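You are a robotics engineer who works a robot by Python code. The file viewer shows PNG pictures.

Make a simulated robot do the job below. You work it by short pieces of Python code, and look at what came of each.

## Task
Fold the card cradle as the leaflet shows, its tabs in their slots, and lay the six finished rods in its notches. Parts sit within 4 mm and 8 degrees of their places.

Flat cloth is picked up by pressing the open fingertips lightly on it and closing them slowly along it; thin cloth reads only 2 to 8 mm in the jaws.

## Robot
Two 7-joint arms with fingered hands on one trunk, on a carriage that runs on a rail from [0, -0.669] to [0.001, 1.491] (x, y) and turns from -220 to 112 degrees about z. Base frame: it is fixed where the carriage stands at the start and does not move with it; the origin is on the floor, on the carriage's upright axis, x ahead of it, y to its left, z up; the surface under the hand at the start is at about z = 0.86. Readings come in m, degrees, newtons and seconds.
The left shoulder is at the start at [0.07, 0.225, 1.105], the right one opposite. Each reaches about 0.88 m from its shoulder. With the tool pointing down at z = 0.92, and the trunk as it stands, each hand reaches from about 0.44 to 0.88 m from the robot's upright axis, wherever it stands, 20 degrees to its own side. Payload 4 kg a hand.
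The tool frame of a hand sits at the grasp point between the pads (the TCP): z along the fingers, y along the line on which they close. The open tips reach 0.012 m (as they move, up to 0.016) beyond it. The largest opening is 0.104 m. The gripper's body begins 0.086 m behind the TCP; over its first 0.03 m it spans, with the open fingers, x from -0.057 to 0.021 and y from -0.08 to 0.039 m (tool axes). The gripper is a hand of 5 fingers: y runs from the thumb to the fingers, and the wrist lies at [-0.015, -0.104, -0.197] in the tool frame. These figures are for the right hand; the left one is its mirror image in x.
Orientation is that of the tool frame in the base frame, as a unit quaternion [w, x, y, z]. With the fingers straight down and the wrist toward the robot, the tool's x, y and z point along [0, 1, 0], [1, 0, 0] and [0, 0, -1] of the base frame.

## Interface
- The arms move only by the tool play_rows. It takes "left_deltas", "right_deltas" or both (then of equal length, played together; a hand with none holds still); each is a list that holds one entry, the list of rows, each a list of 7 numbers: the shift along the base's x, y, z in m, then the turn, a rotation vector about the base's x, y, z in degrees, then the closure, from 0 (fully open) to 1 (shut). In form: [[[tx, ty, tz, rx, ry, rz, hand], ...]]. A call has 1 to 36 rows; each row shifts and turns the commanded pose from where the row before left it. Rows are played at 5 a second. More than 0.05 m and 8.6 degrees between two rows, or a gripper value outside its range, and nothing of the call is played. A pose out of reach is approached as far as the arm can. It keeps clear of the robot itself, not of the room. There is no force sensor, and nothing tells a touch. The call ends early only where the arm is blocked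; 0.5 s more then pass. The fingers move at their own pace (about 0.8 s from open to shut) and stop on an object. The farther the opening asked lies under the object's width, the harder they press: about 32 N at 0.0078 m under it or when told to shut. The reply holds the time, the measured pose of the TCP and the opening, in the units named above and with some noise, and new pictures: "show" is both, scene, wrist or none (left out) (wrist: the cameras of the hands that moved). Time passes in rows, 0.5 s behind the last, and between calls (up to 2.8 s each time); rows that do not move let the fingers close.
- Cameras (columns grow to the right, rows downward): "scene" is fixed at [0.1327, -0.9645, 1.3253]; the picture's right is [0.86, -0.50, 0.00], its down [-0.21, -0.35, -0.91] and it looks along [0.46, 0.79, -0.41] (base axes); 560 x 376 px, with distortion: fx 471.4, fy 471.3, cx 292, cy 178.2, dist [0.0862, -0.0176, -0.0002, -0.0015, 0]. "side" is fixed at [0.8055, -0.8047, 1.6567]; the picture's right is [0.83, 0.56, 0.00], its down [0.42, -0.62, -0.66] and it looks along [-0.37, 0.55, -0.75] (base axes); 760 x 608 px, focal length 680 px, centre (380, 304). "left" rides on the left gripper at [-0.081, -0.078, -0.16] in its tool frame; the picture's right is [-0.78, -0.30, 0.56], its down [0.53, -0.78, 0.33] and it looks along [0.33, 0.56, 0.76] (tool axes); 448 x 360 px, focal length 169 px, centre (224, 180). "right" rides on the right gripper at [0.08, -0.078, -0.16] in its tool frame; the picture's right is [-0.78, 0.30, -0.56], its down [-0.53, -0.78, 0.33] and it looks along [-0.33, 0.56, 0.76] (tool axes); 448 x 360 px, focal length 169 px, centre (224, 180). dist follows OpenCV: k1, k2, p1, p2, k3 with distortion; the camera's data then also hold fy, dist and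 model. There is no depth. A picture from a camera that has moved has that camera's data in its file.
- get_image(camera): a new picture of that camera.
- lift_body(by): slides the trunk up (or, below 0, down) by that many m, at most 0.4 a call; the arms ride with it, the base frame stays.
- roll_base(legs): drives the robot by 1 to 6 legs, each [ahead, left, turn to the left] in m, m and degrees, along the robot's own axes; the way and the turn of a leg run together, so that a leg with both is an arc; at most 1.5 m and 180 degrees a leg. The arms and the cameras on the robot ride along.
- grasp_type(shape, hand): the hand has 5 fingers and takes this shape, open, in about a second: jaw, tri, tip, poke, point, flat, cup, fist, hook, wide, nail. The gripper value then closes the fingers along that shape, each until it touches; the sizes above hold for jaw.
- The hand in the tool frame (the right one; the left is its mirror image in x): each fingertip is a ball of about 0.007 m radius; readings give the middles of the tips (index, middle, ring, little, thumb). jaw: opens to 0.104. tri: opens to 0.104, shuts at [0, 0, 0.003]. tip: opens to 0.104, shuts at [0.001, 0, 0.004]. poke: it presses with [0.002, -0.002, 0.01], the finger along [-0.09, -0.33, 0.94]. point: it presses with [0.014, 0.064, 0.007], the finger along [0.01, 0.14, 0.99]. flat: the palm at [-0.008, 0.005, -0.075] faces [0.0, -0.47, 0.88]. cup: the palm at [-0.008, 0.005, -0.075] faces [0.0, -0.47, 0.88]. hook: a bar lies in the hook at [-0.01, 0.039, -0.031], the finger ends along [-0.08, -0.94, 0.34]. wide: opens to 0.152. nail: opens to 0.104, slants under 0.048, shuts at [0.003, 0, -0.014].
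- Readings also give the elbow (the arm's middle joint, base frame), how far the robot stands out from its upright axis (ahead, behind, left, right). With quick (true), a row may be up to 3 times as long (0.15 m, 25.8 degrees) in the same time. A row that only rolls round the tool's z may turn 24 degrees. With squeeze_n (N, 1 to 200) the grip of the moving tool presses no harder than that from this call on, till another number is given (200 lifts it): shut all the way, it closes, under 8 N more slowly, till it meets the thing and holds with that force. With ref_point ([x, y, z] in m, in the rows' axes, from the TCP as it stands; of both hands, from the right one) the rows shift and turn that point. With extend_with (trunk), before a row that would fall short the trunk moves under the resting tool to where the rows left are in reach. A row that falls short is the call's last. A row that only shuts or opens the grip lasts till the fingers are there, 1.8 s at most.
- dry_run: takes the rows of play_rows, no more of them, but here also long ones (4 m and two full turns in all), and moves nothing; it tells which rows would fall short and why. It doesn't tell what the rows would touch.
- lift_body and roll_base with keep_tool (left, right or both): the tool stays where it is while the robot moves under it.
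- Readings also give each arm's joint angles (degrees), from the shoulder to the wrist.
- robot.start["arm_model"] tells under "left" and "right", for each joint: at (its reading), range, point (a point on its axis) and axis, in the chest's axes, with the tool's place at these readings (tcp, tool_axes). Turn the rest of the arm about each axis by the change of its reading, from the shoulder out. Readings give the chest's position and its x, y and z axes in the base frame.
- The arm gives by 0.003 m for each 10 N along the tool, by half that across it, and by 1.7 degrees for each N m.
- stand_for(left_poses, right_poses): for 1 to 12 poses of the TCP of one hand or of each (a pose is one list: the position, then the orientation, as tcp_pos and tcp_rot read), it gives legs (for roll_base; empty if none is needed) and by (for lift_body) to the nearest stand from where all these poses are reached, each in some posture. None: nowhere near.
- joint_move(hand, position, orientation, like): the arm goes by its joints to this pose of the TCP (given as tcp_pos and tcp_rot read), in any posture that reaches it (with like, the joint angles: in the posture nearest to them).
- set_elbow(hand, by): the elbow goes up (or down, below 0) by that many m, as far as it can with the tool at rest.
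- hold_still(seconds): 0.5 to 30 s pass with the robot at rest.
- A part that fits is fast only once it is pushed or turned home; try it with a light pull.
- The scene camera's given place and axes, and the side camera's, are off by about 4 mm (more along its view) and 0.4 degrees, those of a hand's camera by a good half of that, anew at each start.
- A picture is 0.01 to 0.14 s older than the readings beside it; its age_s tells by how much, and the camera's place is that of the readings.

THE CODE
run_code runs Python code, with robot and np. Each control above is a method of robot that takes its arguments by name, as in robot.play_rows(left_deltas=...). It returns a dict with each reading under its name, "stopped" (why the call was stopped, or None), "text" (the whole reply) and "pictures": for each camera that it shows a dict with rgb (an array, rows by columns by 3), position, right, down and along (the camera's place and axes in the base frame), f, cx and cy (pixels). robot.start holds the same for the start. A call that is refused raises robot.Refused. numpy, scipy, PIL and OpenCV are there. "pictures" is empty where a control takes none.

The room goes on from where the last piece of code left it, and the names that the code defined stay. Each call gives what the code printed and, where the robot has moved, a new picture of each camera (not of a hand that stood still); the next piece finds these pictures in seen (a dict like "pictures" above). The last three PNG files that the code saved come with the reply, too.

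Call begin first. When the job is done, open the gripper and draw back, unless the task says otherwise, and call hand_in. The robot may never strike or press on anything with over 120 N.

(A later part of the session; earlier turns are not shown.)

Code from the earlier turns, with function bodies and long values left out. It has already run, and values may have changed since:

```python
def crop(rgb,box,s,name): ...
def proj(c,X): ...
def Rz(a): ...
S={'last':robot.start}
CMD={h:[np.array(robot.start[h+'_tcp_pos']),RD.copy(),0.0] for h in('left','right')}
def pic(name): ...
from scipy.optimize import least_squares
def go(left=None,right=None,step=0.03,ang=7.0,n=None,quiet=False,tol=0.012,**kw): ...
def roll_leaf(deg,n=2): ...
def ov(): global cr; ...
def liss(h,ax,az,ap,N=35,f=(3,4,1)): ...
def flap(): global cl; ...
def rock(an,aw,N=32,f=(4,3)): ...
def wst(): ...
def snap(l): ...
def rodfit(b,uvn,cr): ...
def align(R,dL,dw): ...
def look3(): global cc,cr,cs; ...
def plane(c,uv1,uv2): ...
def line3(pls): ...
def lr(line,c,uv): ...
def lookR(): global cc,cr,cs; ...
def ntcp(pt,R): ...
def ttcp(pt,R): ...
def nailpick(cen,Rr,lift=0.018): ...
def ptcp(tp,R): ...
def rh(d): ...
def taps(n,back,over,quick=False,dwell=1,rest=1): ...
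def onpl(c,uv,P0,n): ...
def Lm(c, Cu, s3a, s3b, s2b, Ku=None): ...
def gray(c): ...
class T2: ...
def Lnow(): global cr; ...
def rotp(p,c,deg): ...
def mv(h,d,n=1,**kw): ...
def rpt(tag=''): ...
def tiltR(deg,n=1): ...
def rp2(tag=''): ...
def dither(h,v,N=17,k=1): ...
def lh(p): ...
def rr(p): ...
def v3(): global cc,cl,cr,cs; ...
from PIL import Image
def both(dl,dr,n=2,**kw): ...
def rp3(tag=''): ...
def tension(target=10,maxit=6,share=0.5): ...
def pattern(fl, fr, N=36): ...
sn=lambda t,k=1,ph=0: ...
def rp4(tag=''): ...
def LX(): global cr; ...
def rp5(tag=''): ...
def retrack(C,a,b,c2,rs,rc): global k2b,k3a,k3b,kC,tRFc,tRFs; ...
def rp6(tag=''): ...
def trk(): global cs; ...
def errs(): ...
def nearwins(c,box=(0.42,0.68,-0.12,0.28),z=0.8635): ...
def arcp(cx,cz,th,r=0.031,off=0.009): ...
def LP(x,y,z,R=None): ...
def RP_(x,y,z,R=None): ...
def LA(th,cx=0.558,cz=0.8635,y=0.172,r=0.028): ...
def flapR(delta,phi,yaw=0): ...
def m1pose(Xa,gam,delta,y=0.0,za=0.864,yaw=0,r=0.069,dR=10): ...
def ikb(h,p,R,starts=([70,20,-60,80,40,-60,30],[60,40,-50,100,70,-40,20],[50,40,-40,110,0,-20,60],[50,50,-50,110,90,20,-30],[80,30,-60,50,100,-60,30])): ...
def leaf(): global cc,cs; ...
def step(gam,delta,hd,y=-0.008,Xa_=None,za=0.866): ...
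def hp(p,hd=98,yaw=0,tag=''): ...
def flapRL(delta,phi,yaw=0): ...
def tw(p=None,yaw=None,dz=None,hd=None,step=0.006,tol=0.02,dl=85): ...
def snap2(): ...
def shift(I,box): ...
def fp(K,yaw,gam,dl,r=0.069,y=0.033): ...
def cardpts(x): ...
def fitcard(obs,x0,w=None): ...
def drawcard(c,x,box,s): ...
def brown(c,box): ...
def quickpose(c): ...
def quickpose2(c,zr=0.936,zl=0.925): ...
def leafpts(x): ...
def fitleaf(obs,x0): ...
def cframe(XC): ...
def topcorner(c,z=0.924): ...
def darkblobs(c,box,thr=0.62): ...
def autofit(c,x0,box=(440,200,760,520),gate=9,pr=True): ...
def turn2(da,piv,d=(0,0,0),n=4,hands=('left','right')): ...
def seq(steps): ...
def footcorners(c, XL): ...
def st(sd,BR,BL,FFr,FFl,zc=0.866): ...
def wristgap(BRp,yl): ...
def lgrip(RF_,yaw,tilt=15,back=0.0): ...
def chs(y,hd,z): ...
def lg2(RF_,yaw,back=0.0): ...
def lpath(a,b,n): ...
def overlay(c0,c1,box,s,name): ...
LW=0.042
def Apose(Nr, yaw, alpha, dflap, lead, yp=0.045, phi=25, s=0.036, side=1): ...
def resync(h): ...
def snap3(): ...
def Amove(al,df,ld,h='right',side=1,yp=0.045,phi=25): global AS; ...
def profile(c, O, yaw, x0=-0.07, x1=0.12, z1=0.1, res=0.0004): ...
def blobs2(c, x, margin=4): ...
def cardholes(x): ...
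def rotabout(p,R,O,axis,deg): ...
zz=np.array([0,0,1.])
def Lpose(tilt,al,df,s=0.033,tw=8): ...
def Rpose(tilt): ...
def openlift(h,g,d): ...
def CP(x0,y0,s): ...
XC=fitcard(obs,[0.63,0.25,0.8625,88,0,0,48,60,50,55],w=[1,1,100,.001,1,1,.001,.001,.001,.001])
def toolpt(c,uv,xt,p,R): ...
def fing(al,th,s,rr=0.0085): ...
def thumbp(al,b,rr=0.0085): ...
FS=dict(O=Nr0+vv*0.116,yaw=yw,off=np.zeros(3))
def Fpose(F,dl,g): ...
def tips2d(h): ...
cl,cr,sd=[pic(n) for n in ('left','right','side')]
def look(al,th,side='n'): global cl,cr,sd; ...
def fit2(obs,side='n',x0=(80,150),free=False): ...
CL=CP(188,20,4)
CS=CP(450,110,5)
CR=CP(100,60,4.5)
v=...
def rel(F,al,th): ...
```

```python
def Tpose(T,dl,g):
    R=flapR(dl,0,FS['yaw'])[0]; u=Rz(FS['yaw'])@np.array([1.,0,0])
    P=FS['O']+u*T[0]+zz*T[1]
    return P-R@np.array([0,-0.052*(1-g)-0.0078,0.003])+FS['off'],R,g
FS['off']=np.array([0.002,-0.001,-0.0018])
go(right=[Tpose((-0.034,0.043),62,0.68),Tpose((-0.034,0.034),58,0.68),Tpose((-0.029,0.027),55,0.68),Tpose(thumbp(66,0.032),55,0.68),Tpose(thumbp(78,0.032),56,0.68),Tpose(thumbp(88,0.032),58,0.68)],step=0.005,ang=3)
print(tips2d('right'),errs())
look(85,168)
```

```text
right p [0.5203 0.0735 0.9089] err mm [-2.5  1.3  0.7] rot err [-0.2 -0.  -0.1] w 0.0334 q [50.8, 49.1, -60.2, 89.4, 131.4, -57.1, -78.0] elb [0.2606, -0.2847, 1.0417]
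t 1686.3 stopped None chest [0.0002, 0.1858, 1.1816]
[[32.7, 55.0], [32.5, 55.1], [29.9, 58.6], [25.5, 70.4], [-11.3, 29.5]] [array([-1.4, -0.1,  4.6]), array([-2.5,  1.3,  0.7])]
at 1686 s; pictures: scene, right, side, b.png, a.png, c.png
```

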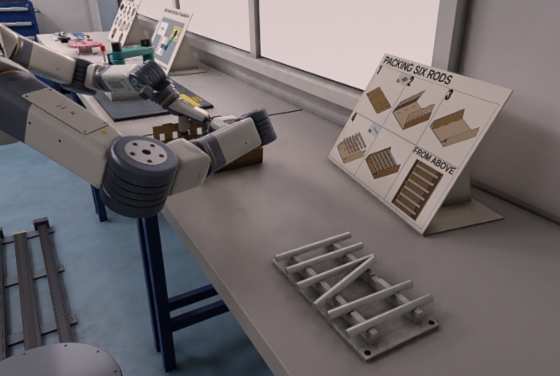

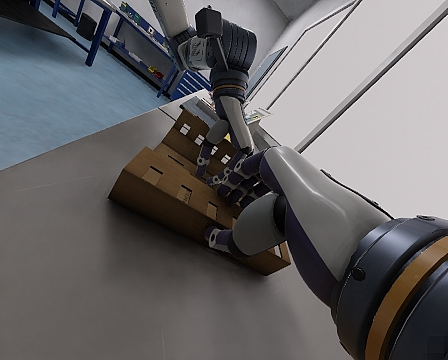

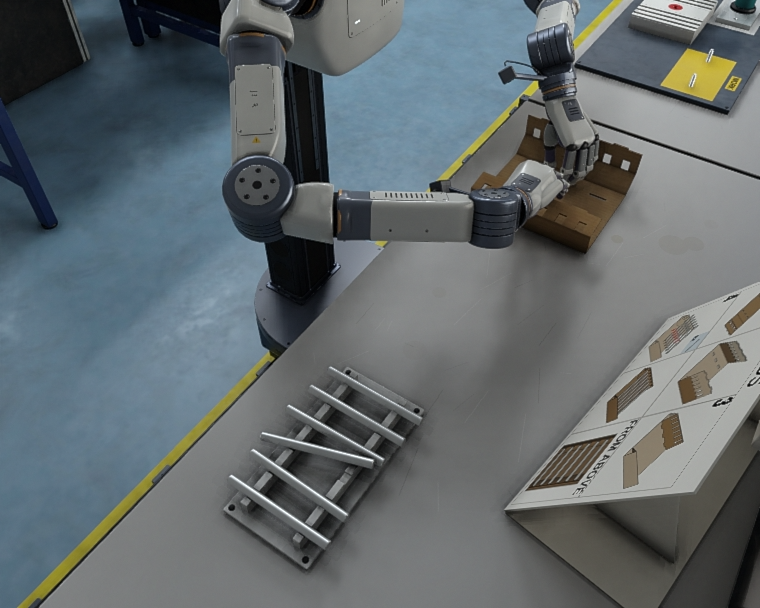

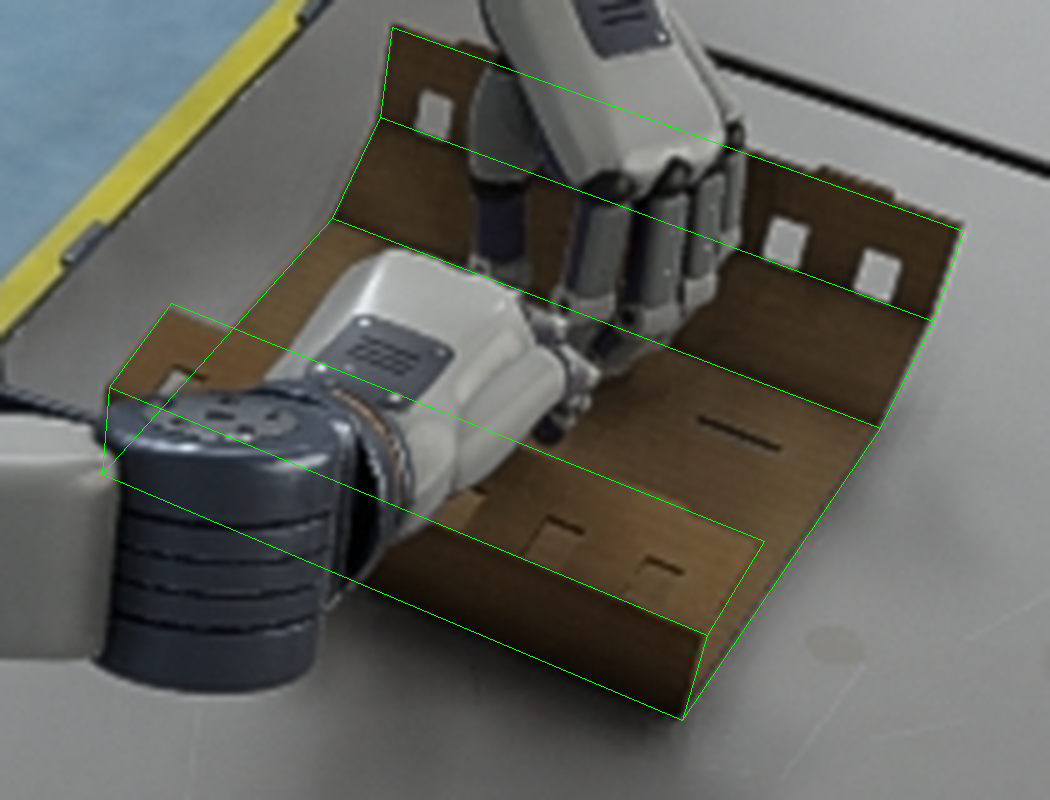

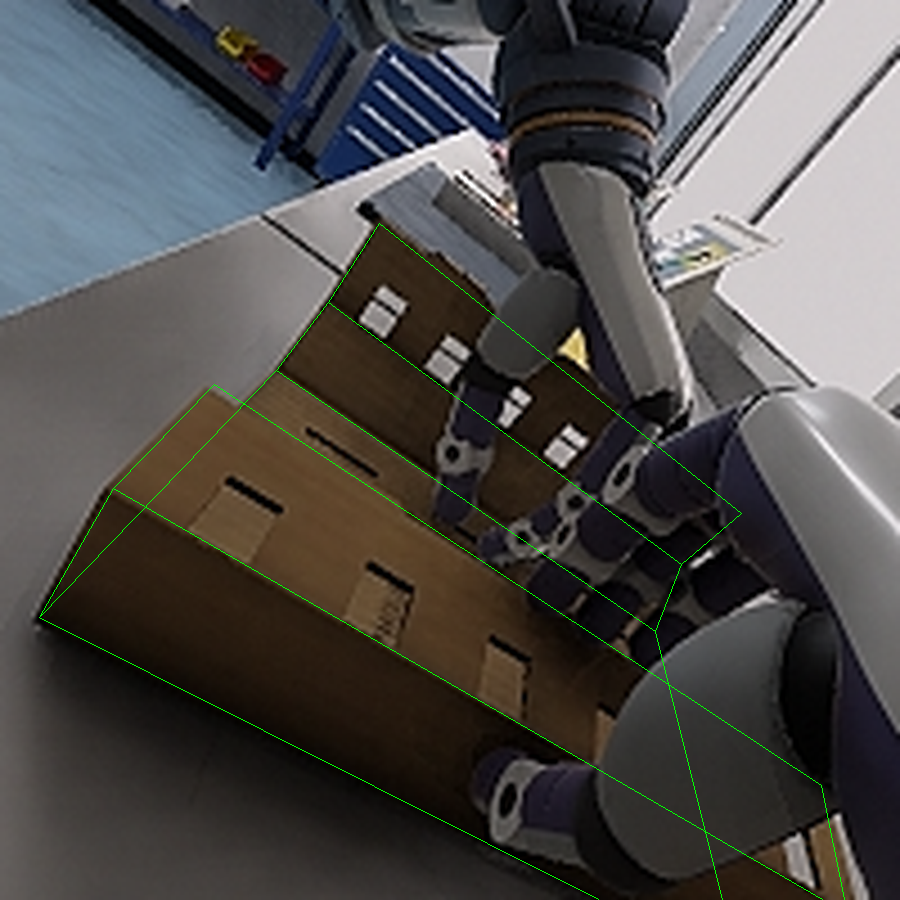

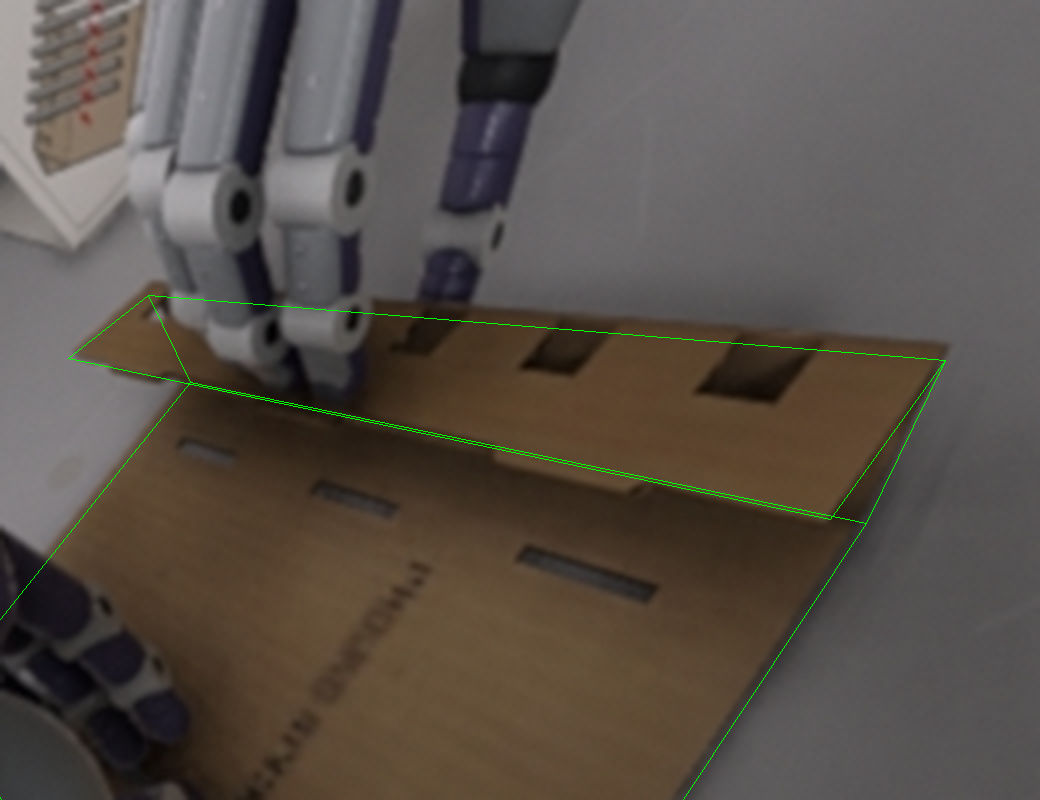

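```python
go(right=[Tpose(thumbp(96,0.032),60,0.68),Tpose(thumbp(104,0.032),66,0.68),Tpose(thumbp(105,0.032),74,0.68)],step=0.004,ang=3)
print(tips2d('right'),errs())
look(102,185)
```

```text
right p [0.5208 0.0858 0.9044] err mm [-2.1  0.4  0.7] rot err [-0.1 -0.4 -0.5] w 0.0313 q [62.1, 47.4, -70.7, 94.0, 115.1, -55.6, -60.1] elb [0.2894, -0.2749, 1.0764]
t 1688.1 stopped None chest [-0.0009, 0.1842, 1.1837]
[[46.6, 43.8], [46.4, 44.1], [44.7, 48.3], [43.6, 60.9], [-0.2, 32.6]] [array([-1.1, -1.8,  4.3]), array([-2.1,  0.4,  0.7])]
at 1688 s; pictures: scene, right, side, b.png, a.png, c.png
```

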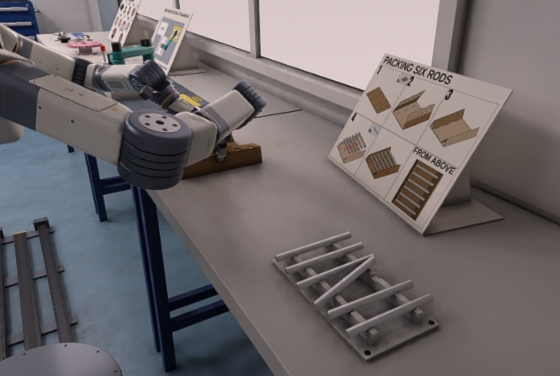

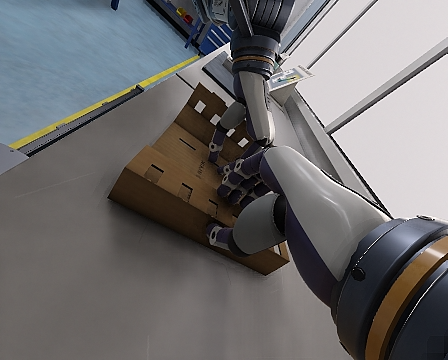

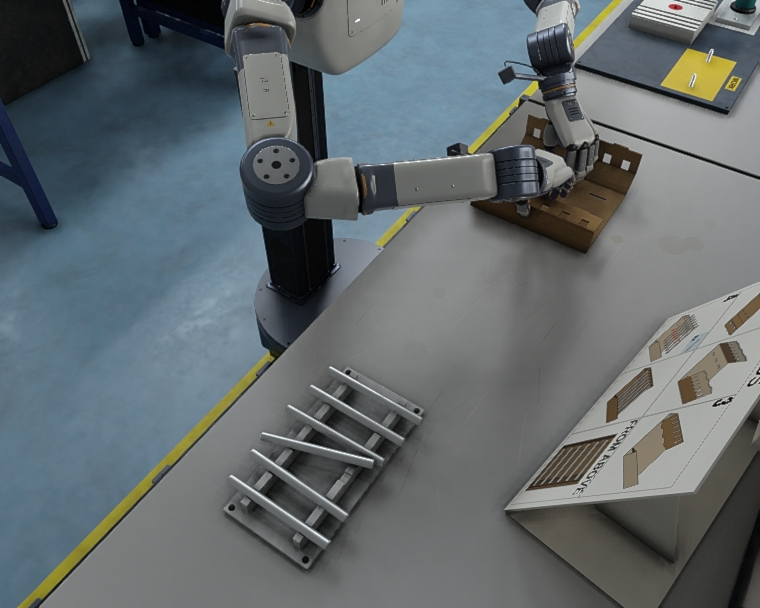

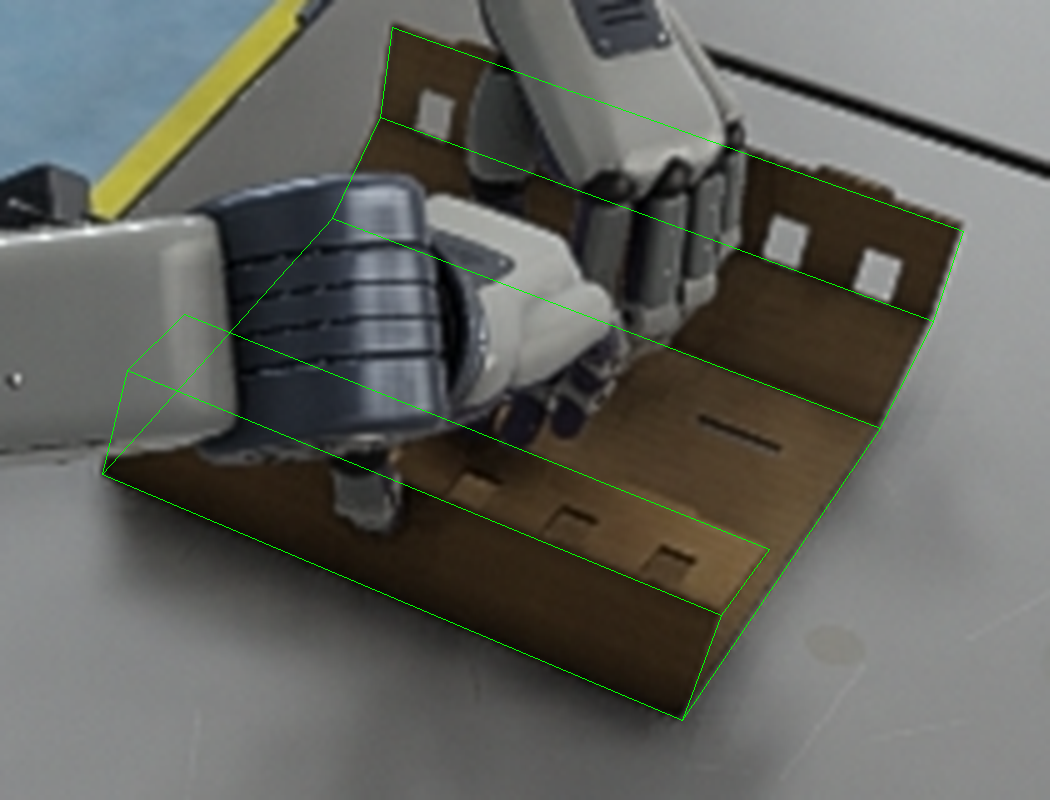

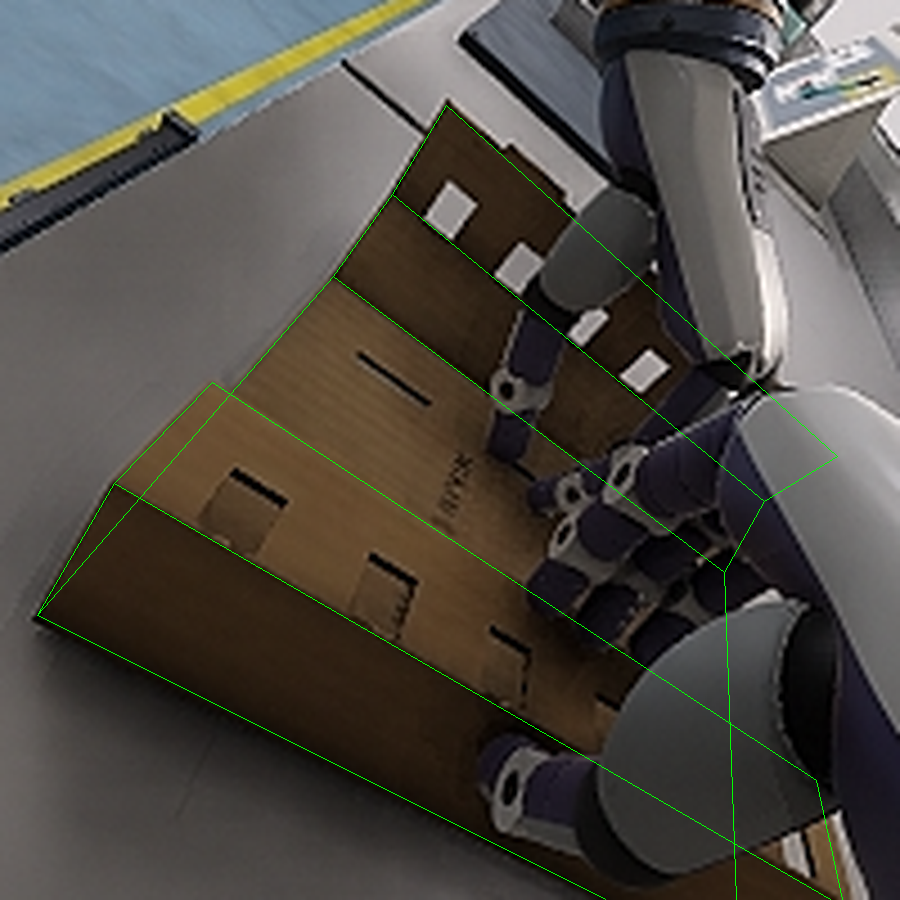

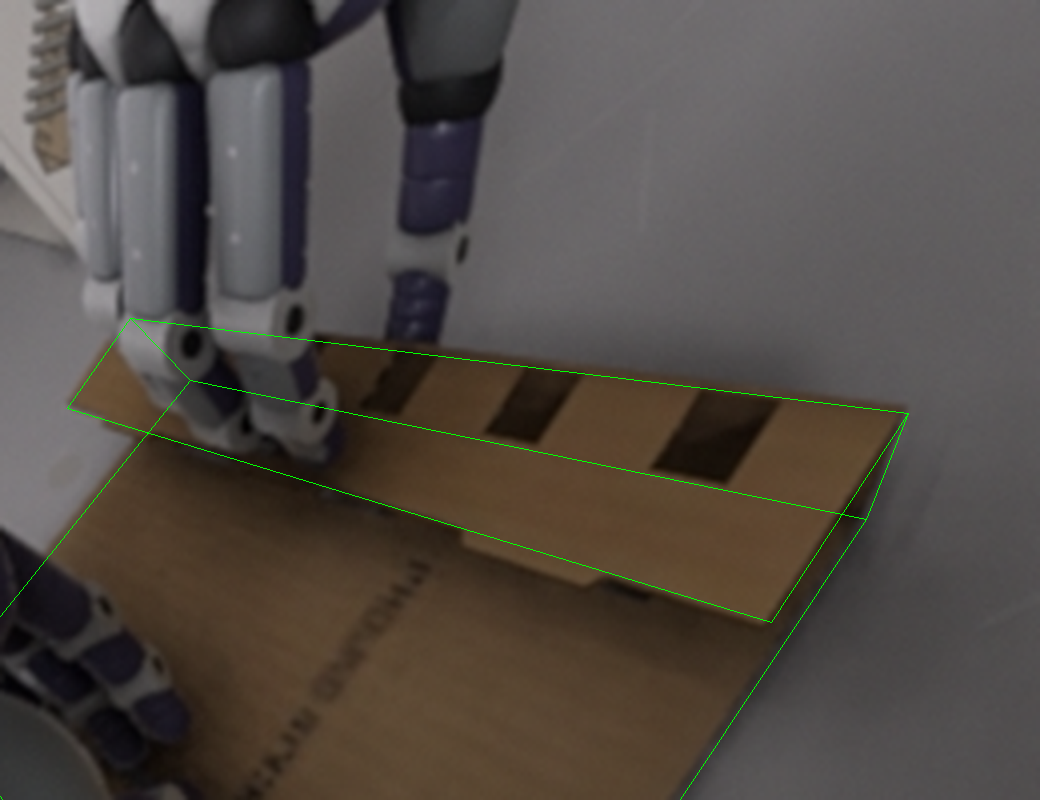

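```python
T=thumbp(105,0.032)
go(right=[Tpose(T,78,0.72),Tpose(T,82,0.72),Tpose(T,86,0.72),Tpose(T,90,0.76),Tpose(T,94,0.76),Tpose(T,98,0.76)],step=0.05,ang=8)
print(tips2d('right'),errs())
look(102,218)
```

```text
right p [0.5199 0.084  0.897 ] err mm [-3.   0.7  2.7] rot err [-0.  -0.  -0.1] w 0.0257 q [74.3, 39.9, -81.3, 95.4, 95.5, -66.1, -38.6] elb [0.3339, -0.239, 1.1105]
t 1689.7 stopped None chest [-0.0012, 0.1844, 1.1836]
[[37.6, 28.9], [39.8, 27.6], [36.6, 31.4], [39.5, 43.2], [2.8, 34.6]] [array([-1.3, -1.6,  4.4]), array([-3. ,  0.7,  2.7])]
at 1690 s; pictures: scene, right, side, b.png, a.png, c.png
```

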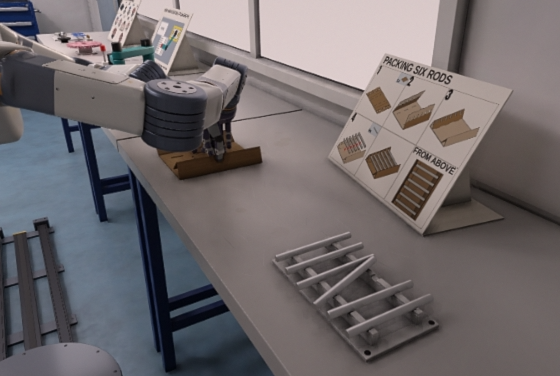

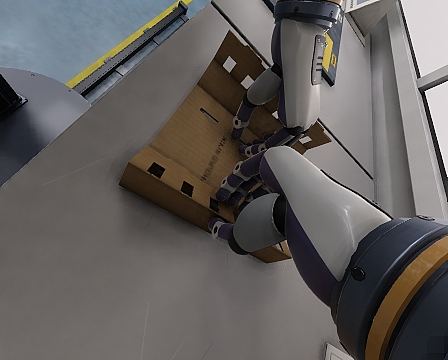

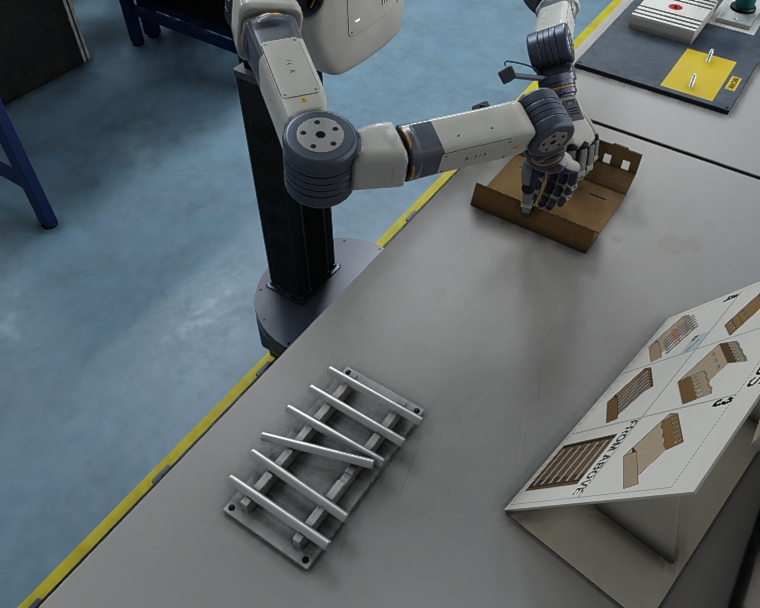

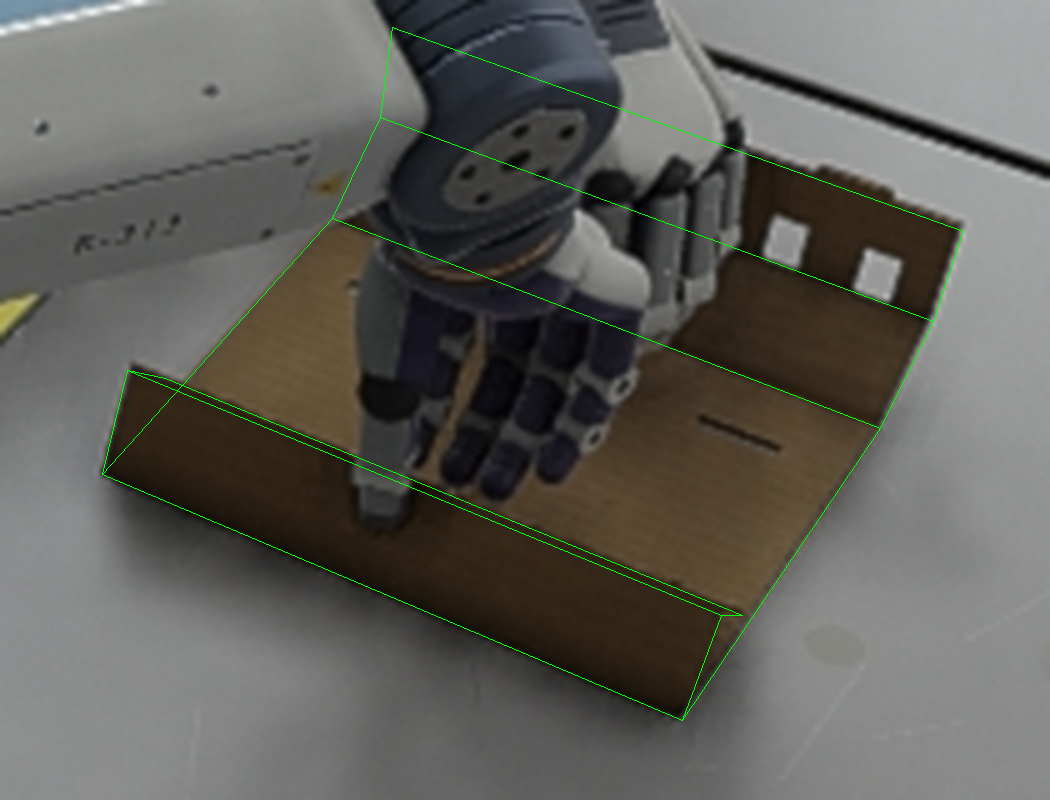

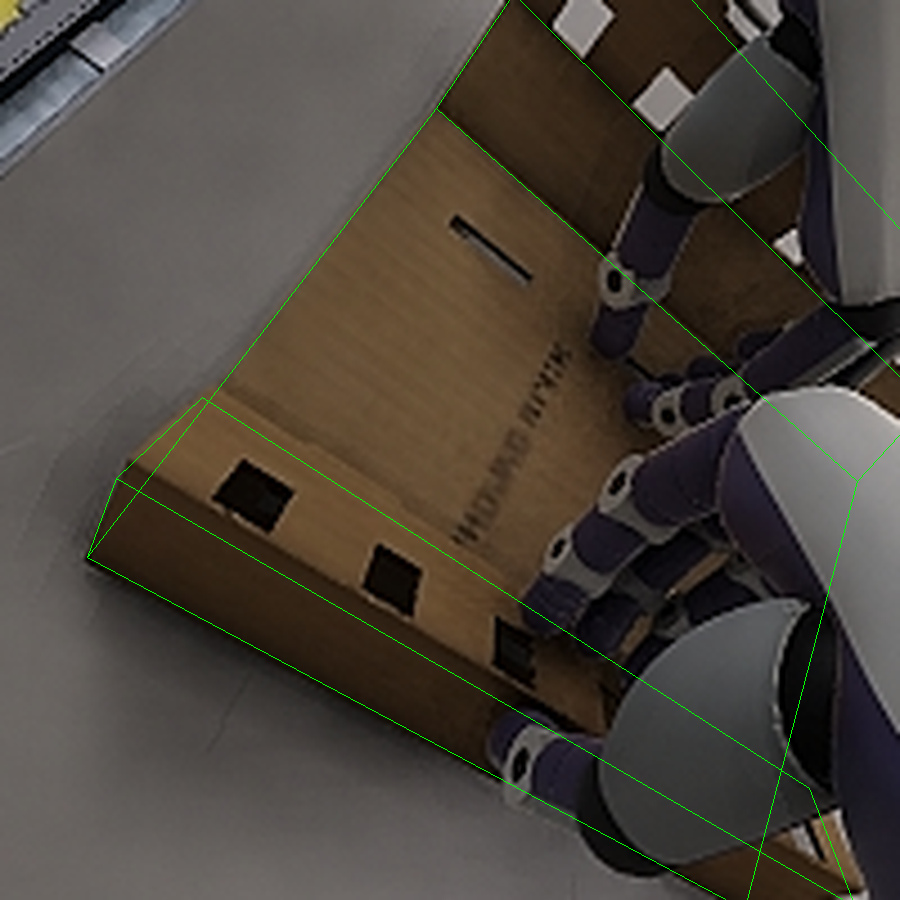

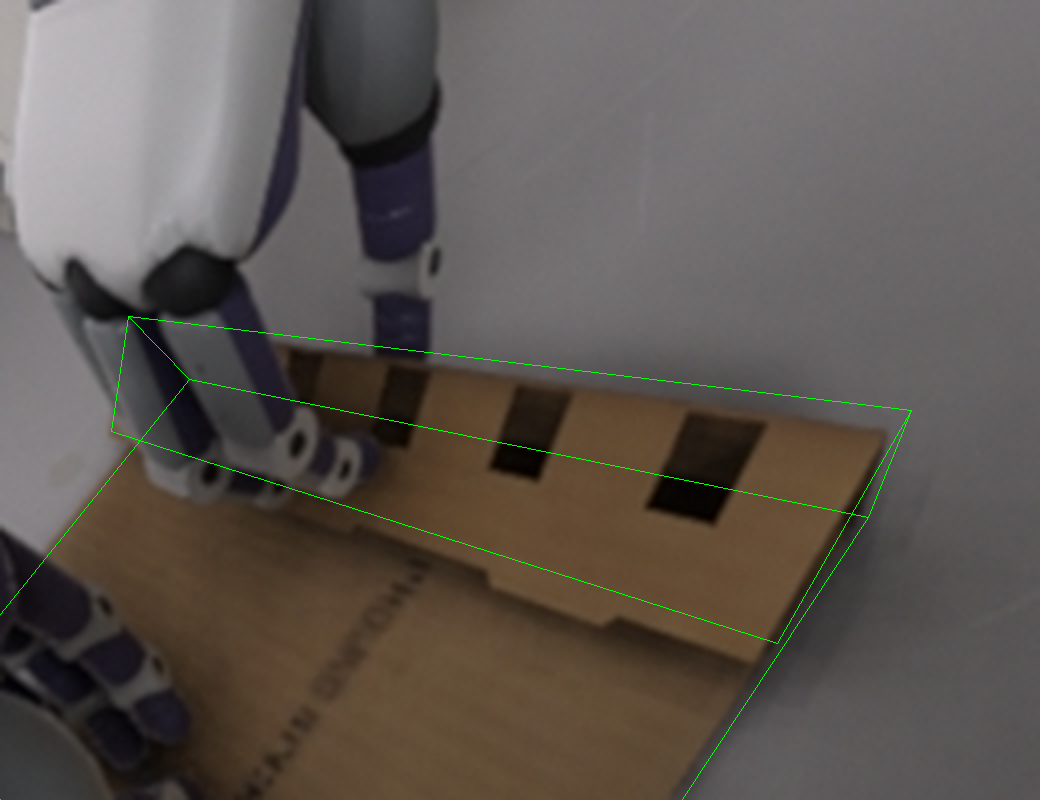

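```python
v=fit2([(cl,'NWl',CL(886,434)),(cl,'NFl',CL(753,663)),(cr,'NFl',CR(207,385)),(cr,'NWl',CR(127,460)),(sd,'NWl',CS(135,363))],x0=(110,220))
print([rel(F,*v) for F in tips2d('right')])
T=np.array(thumbp(105,0.030))+[-0.0035,0]
go(right=[Tpose(T,98,0.76),Tpose(T,102,0.76),Tpose(T,106,0.76)],step=0.003,ang=8)
print(tips2d('right'),errs())
look(105,228)
```

```text
al,th [109.2 218.9] res [ 1.7  0.9  2.2  0.7  1.1  0.   0.9 -0.2 -0.5  0.5]
[array([25.3,  6.6]), array([27.8,  7. ]), array([22.9,  7.9]), array([17.8, 18.9]), array([ -5.4, -10.9])]
right p [0.5198 0.0821 0.894 ] err mm [-3.1  3.   4.5] rot err [ 0.  -0.5  0.1] w 0.0249 q [78.6, 36.7, -86.1, 95.0, 91.9, -69.8, -33.7] elb [0.3494, -0.226, 1.1274]
t 1691.1 stopped None chest [-0.0011, 0.1854, 1.1812]
[[35.3, 22.7], [35.4, 24.0], [32.5, 27.4], [38.1, 39.1], [1.1, 34.0]] [array([-1.3, -1.5,  4.8]), array([-3.1,  3. ,  4.5])]
at 1691 s; pictures: scene, right, side, b.png, a.png, c.png
```

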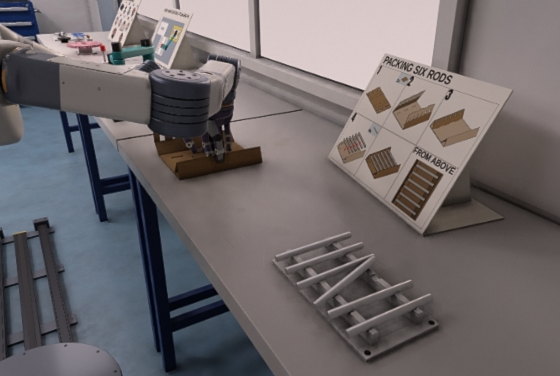

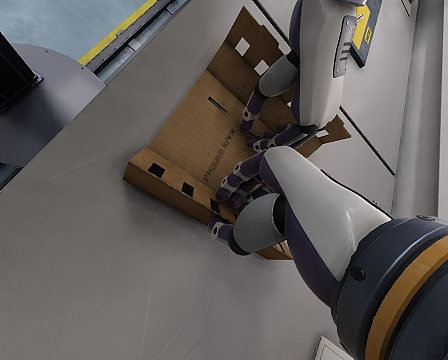

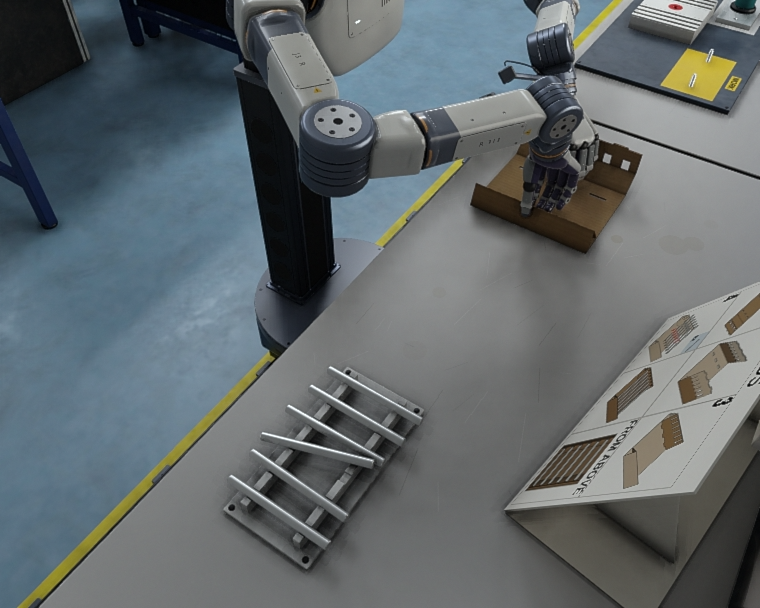

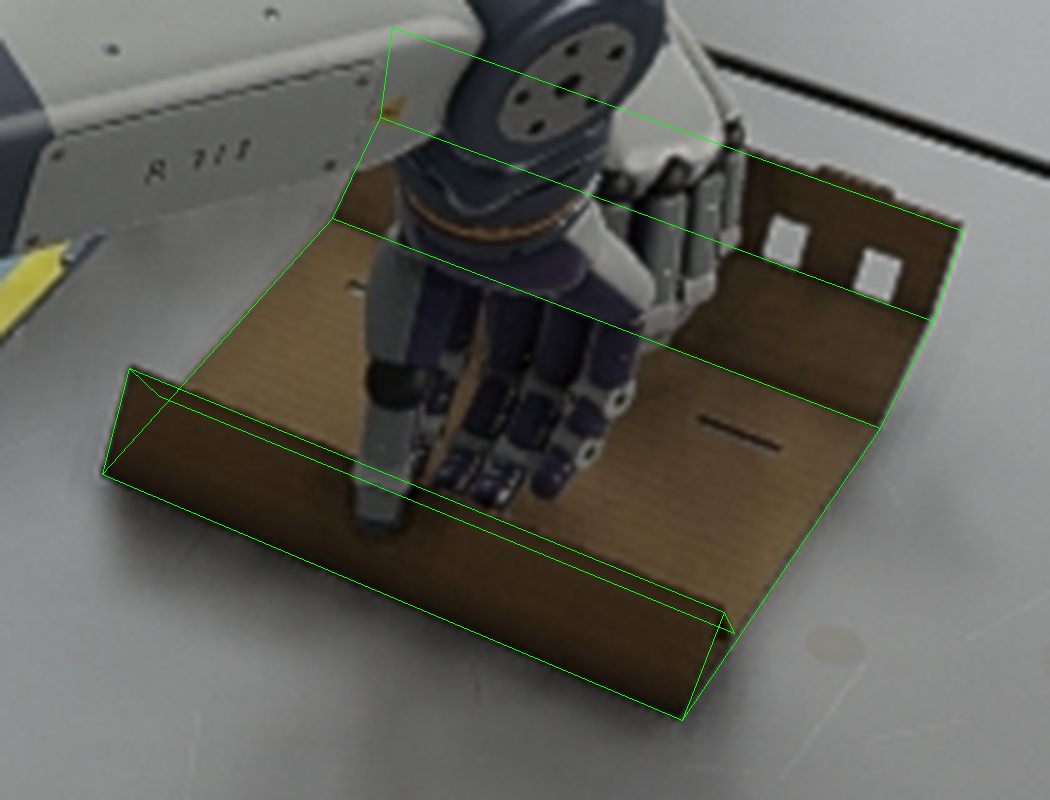

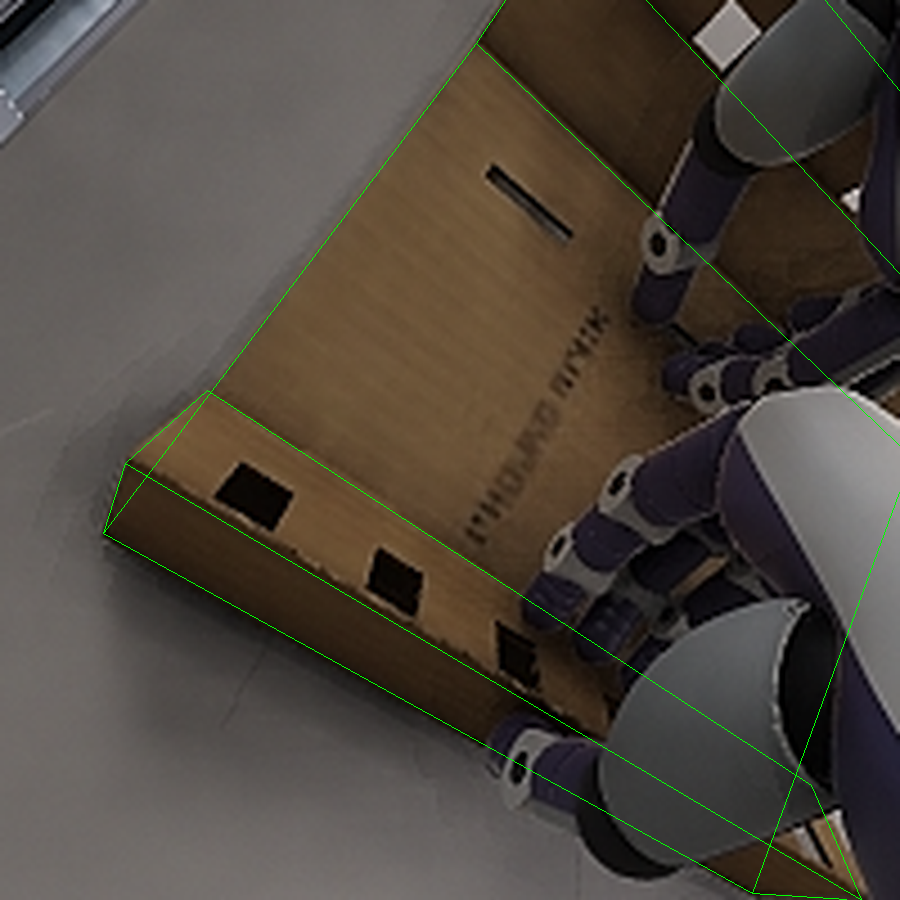

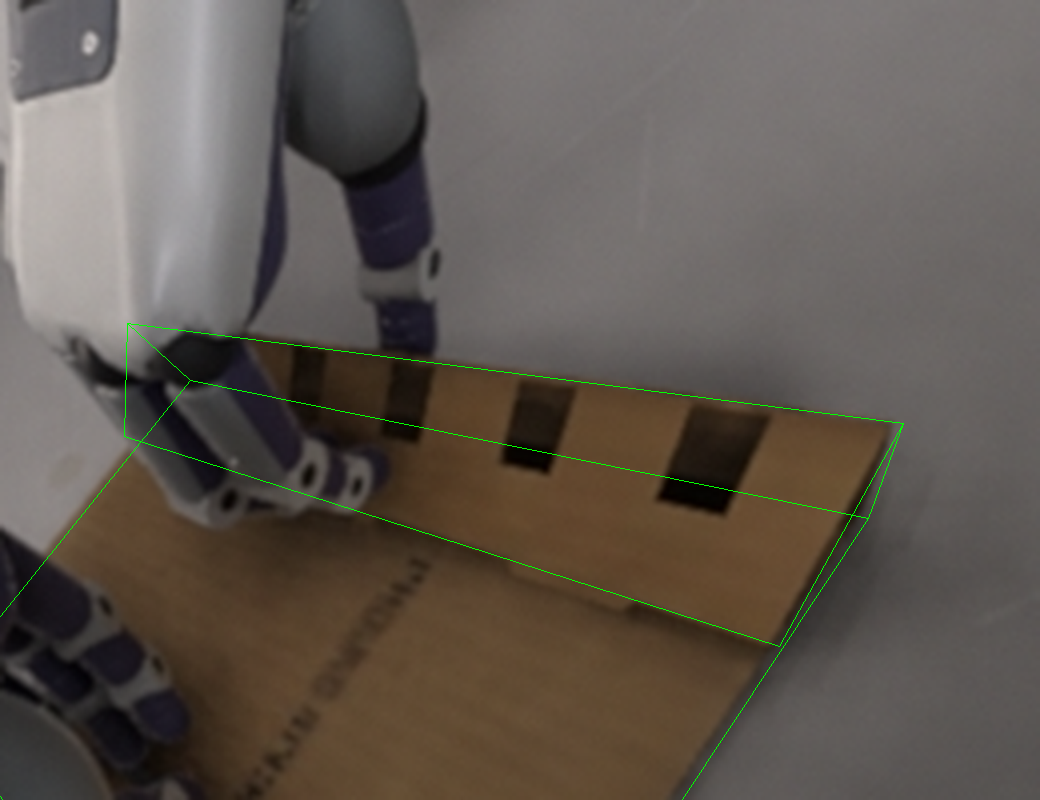

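```python
T=T+[-0.002,0.001]
go(right=[Tpose(T,106,0.76),Tpose(T,107,0.80),Tpose(T,108,0.80),Tpose(T,108,0.80)],step=0.05,ang=8)
print(tips2d('right'),errs())
look(103,236)
crop(cl['rgb'],(270,100,420,200),7,'a.png')
```

```text
right p [0.5206 0.0776 0.8927] err mm [-2.2  2.6  2.3] rot err [-0.1 -0.4  0.1] w 0.024 q [79.3, 36.2, -86.7, 94.8, 91.1, -71.3, -32.8] elb [0.3534, -0.2218, 1.1268]
t 1692.1 stopped None chest [-0.0009, 0.1853, 1.1812]
[[29.7, 21.9], [30.6, 22.0], [27.4, 25.9], [33.9, 37.0], [-0.7, 33.2]] [array([-1.2, -1.7,  4.5]), array([-2.2,  2.6,  2.3])]
at 1692 s; pictures: scene, right, side, b.png, c.png, a.png
```

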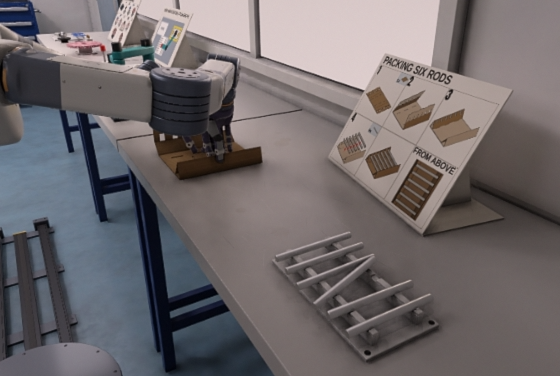

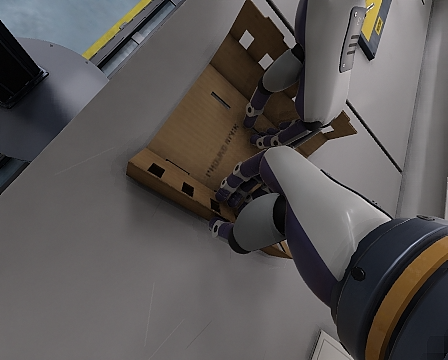

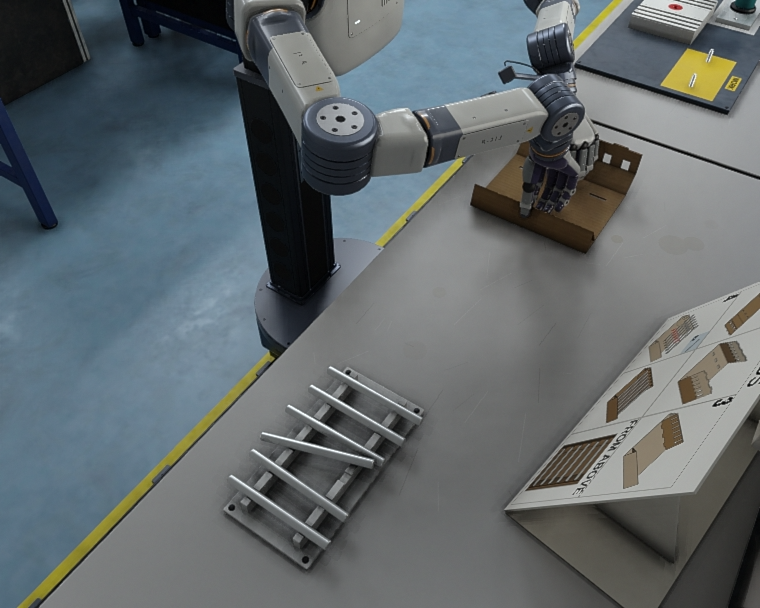

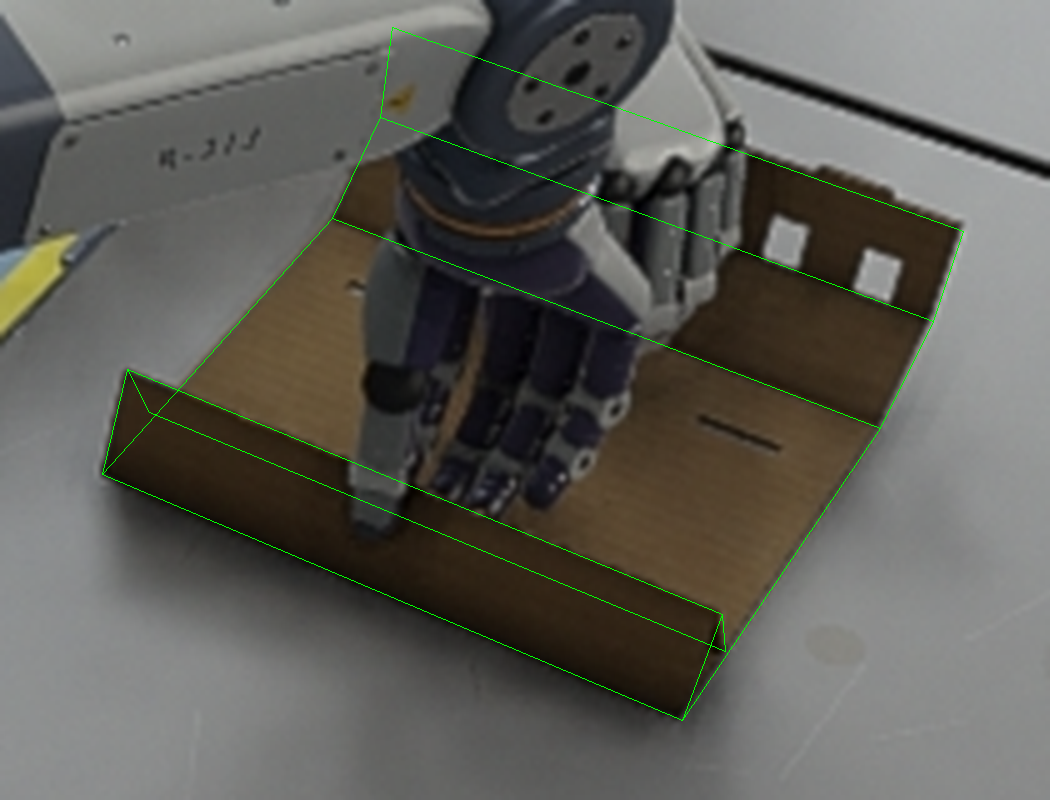

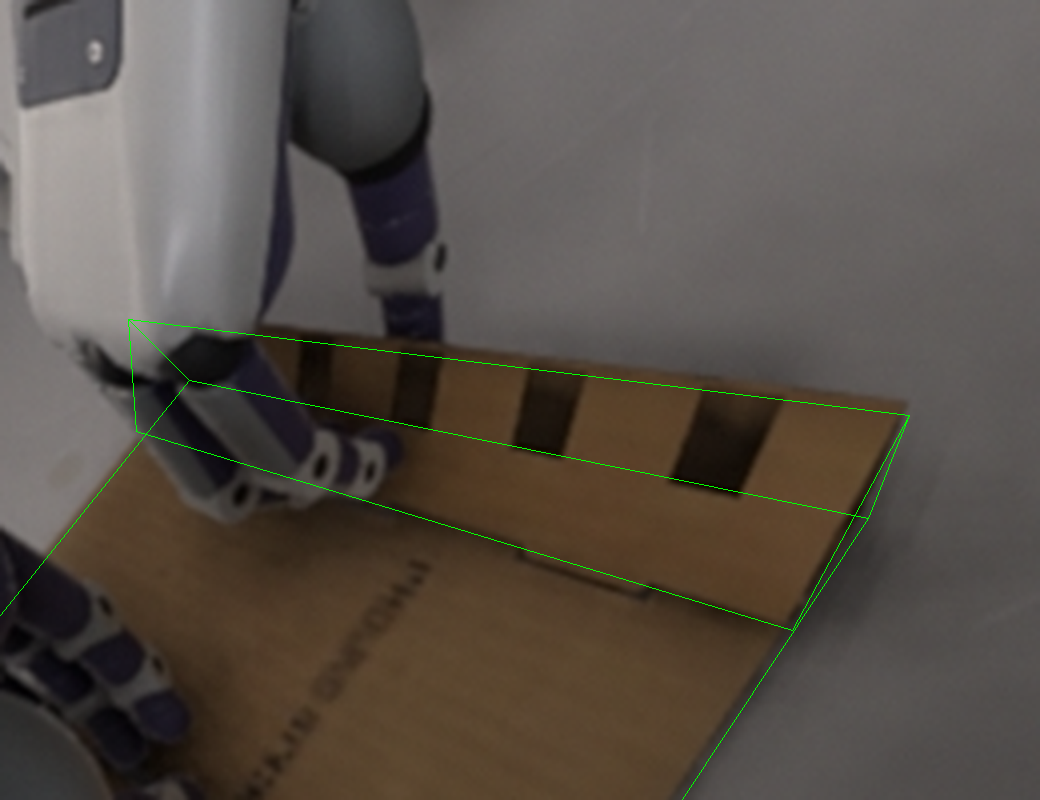

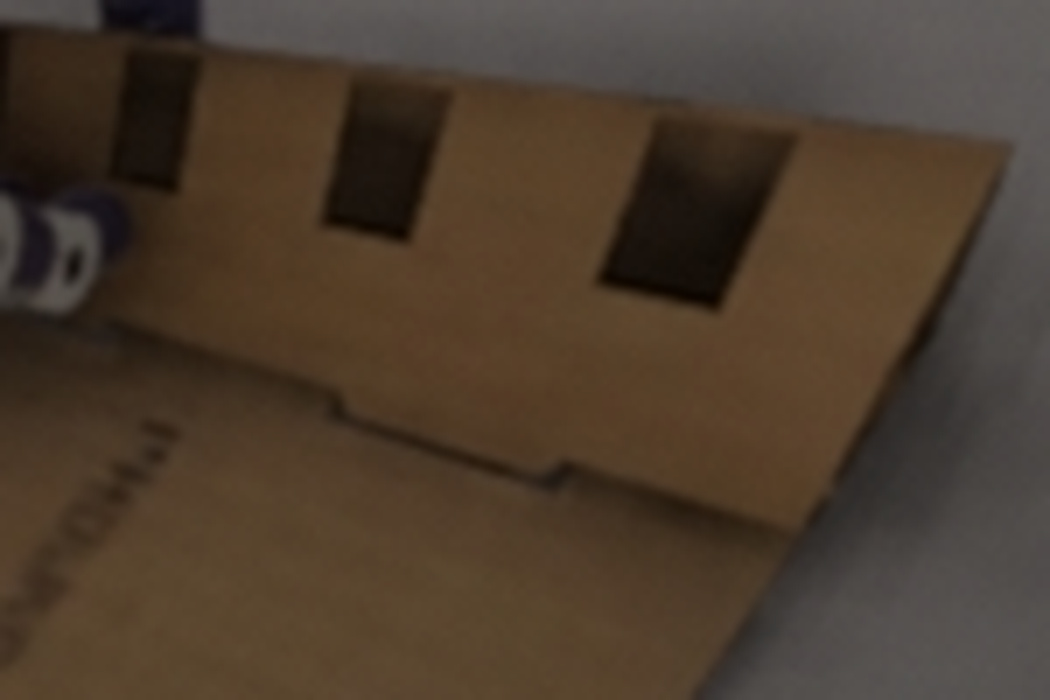

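```python
def rotN(h,deg,g=None,d=(0,0)):
    u=Rz(FS['yaw'])@np.array([1.,0,0]); v=Rz(FS['yaw'])@np.array([0,1.,0])
    p,R=rotabout(CMD[h][0],CMD[h][1],FS['O'],v,deg)
    go(**{h:(p+u*d[0]+zz*d[1],R,CMD[h][2] if g is None else g)},n=1 if g else 2,quiet=True,tol=0.02); print(tips2d(h),errs(),S['last'][h+'_gripper_width'])
rotN('right',3); rotN('right',2.5,d=(0,-0.001))
look(107,241)
crop(cl['rgb'],(270,100,420,200),7,'a.png')
```

```text
[[31.7, 20.0], [32.6, 20.0], [29.7, 24.0], [36.6, 34.7], [1.9, 32.7]] [array([-1.2, -1.8,  4.5]), array([-2.5,  3.6,  1.7])] 0.024
[[29.3, 21.1], [31.8, 19.6], [29.8, 24.2], [37.3, 34.6], [-0.9, 33.3]] [array([-1.3, -1.9,  4.5]), array([-1.4,  2.9,  4.1])] 0.0238
at 1694 s; pictures: scene, right, side, b.png, c.png, a.png
```

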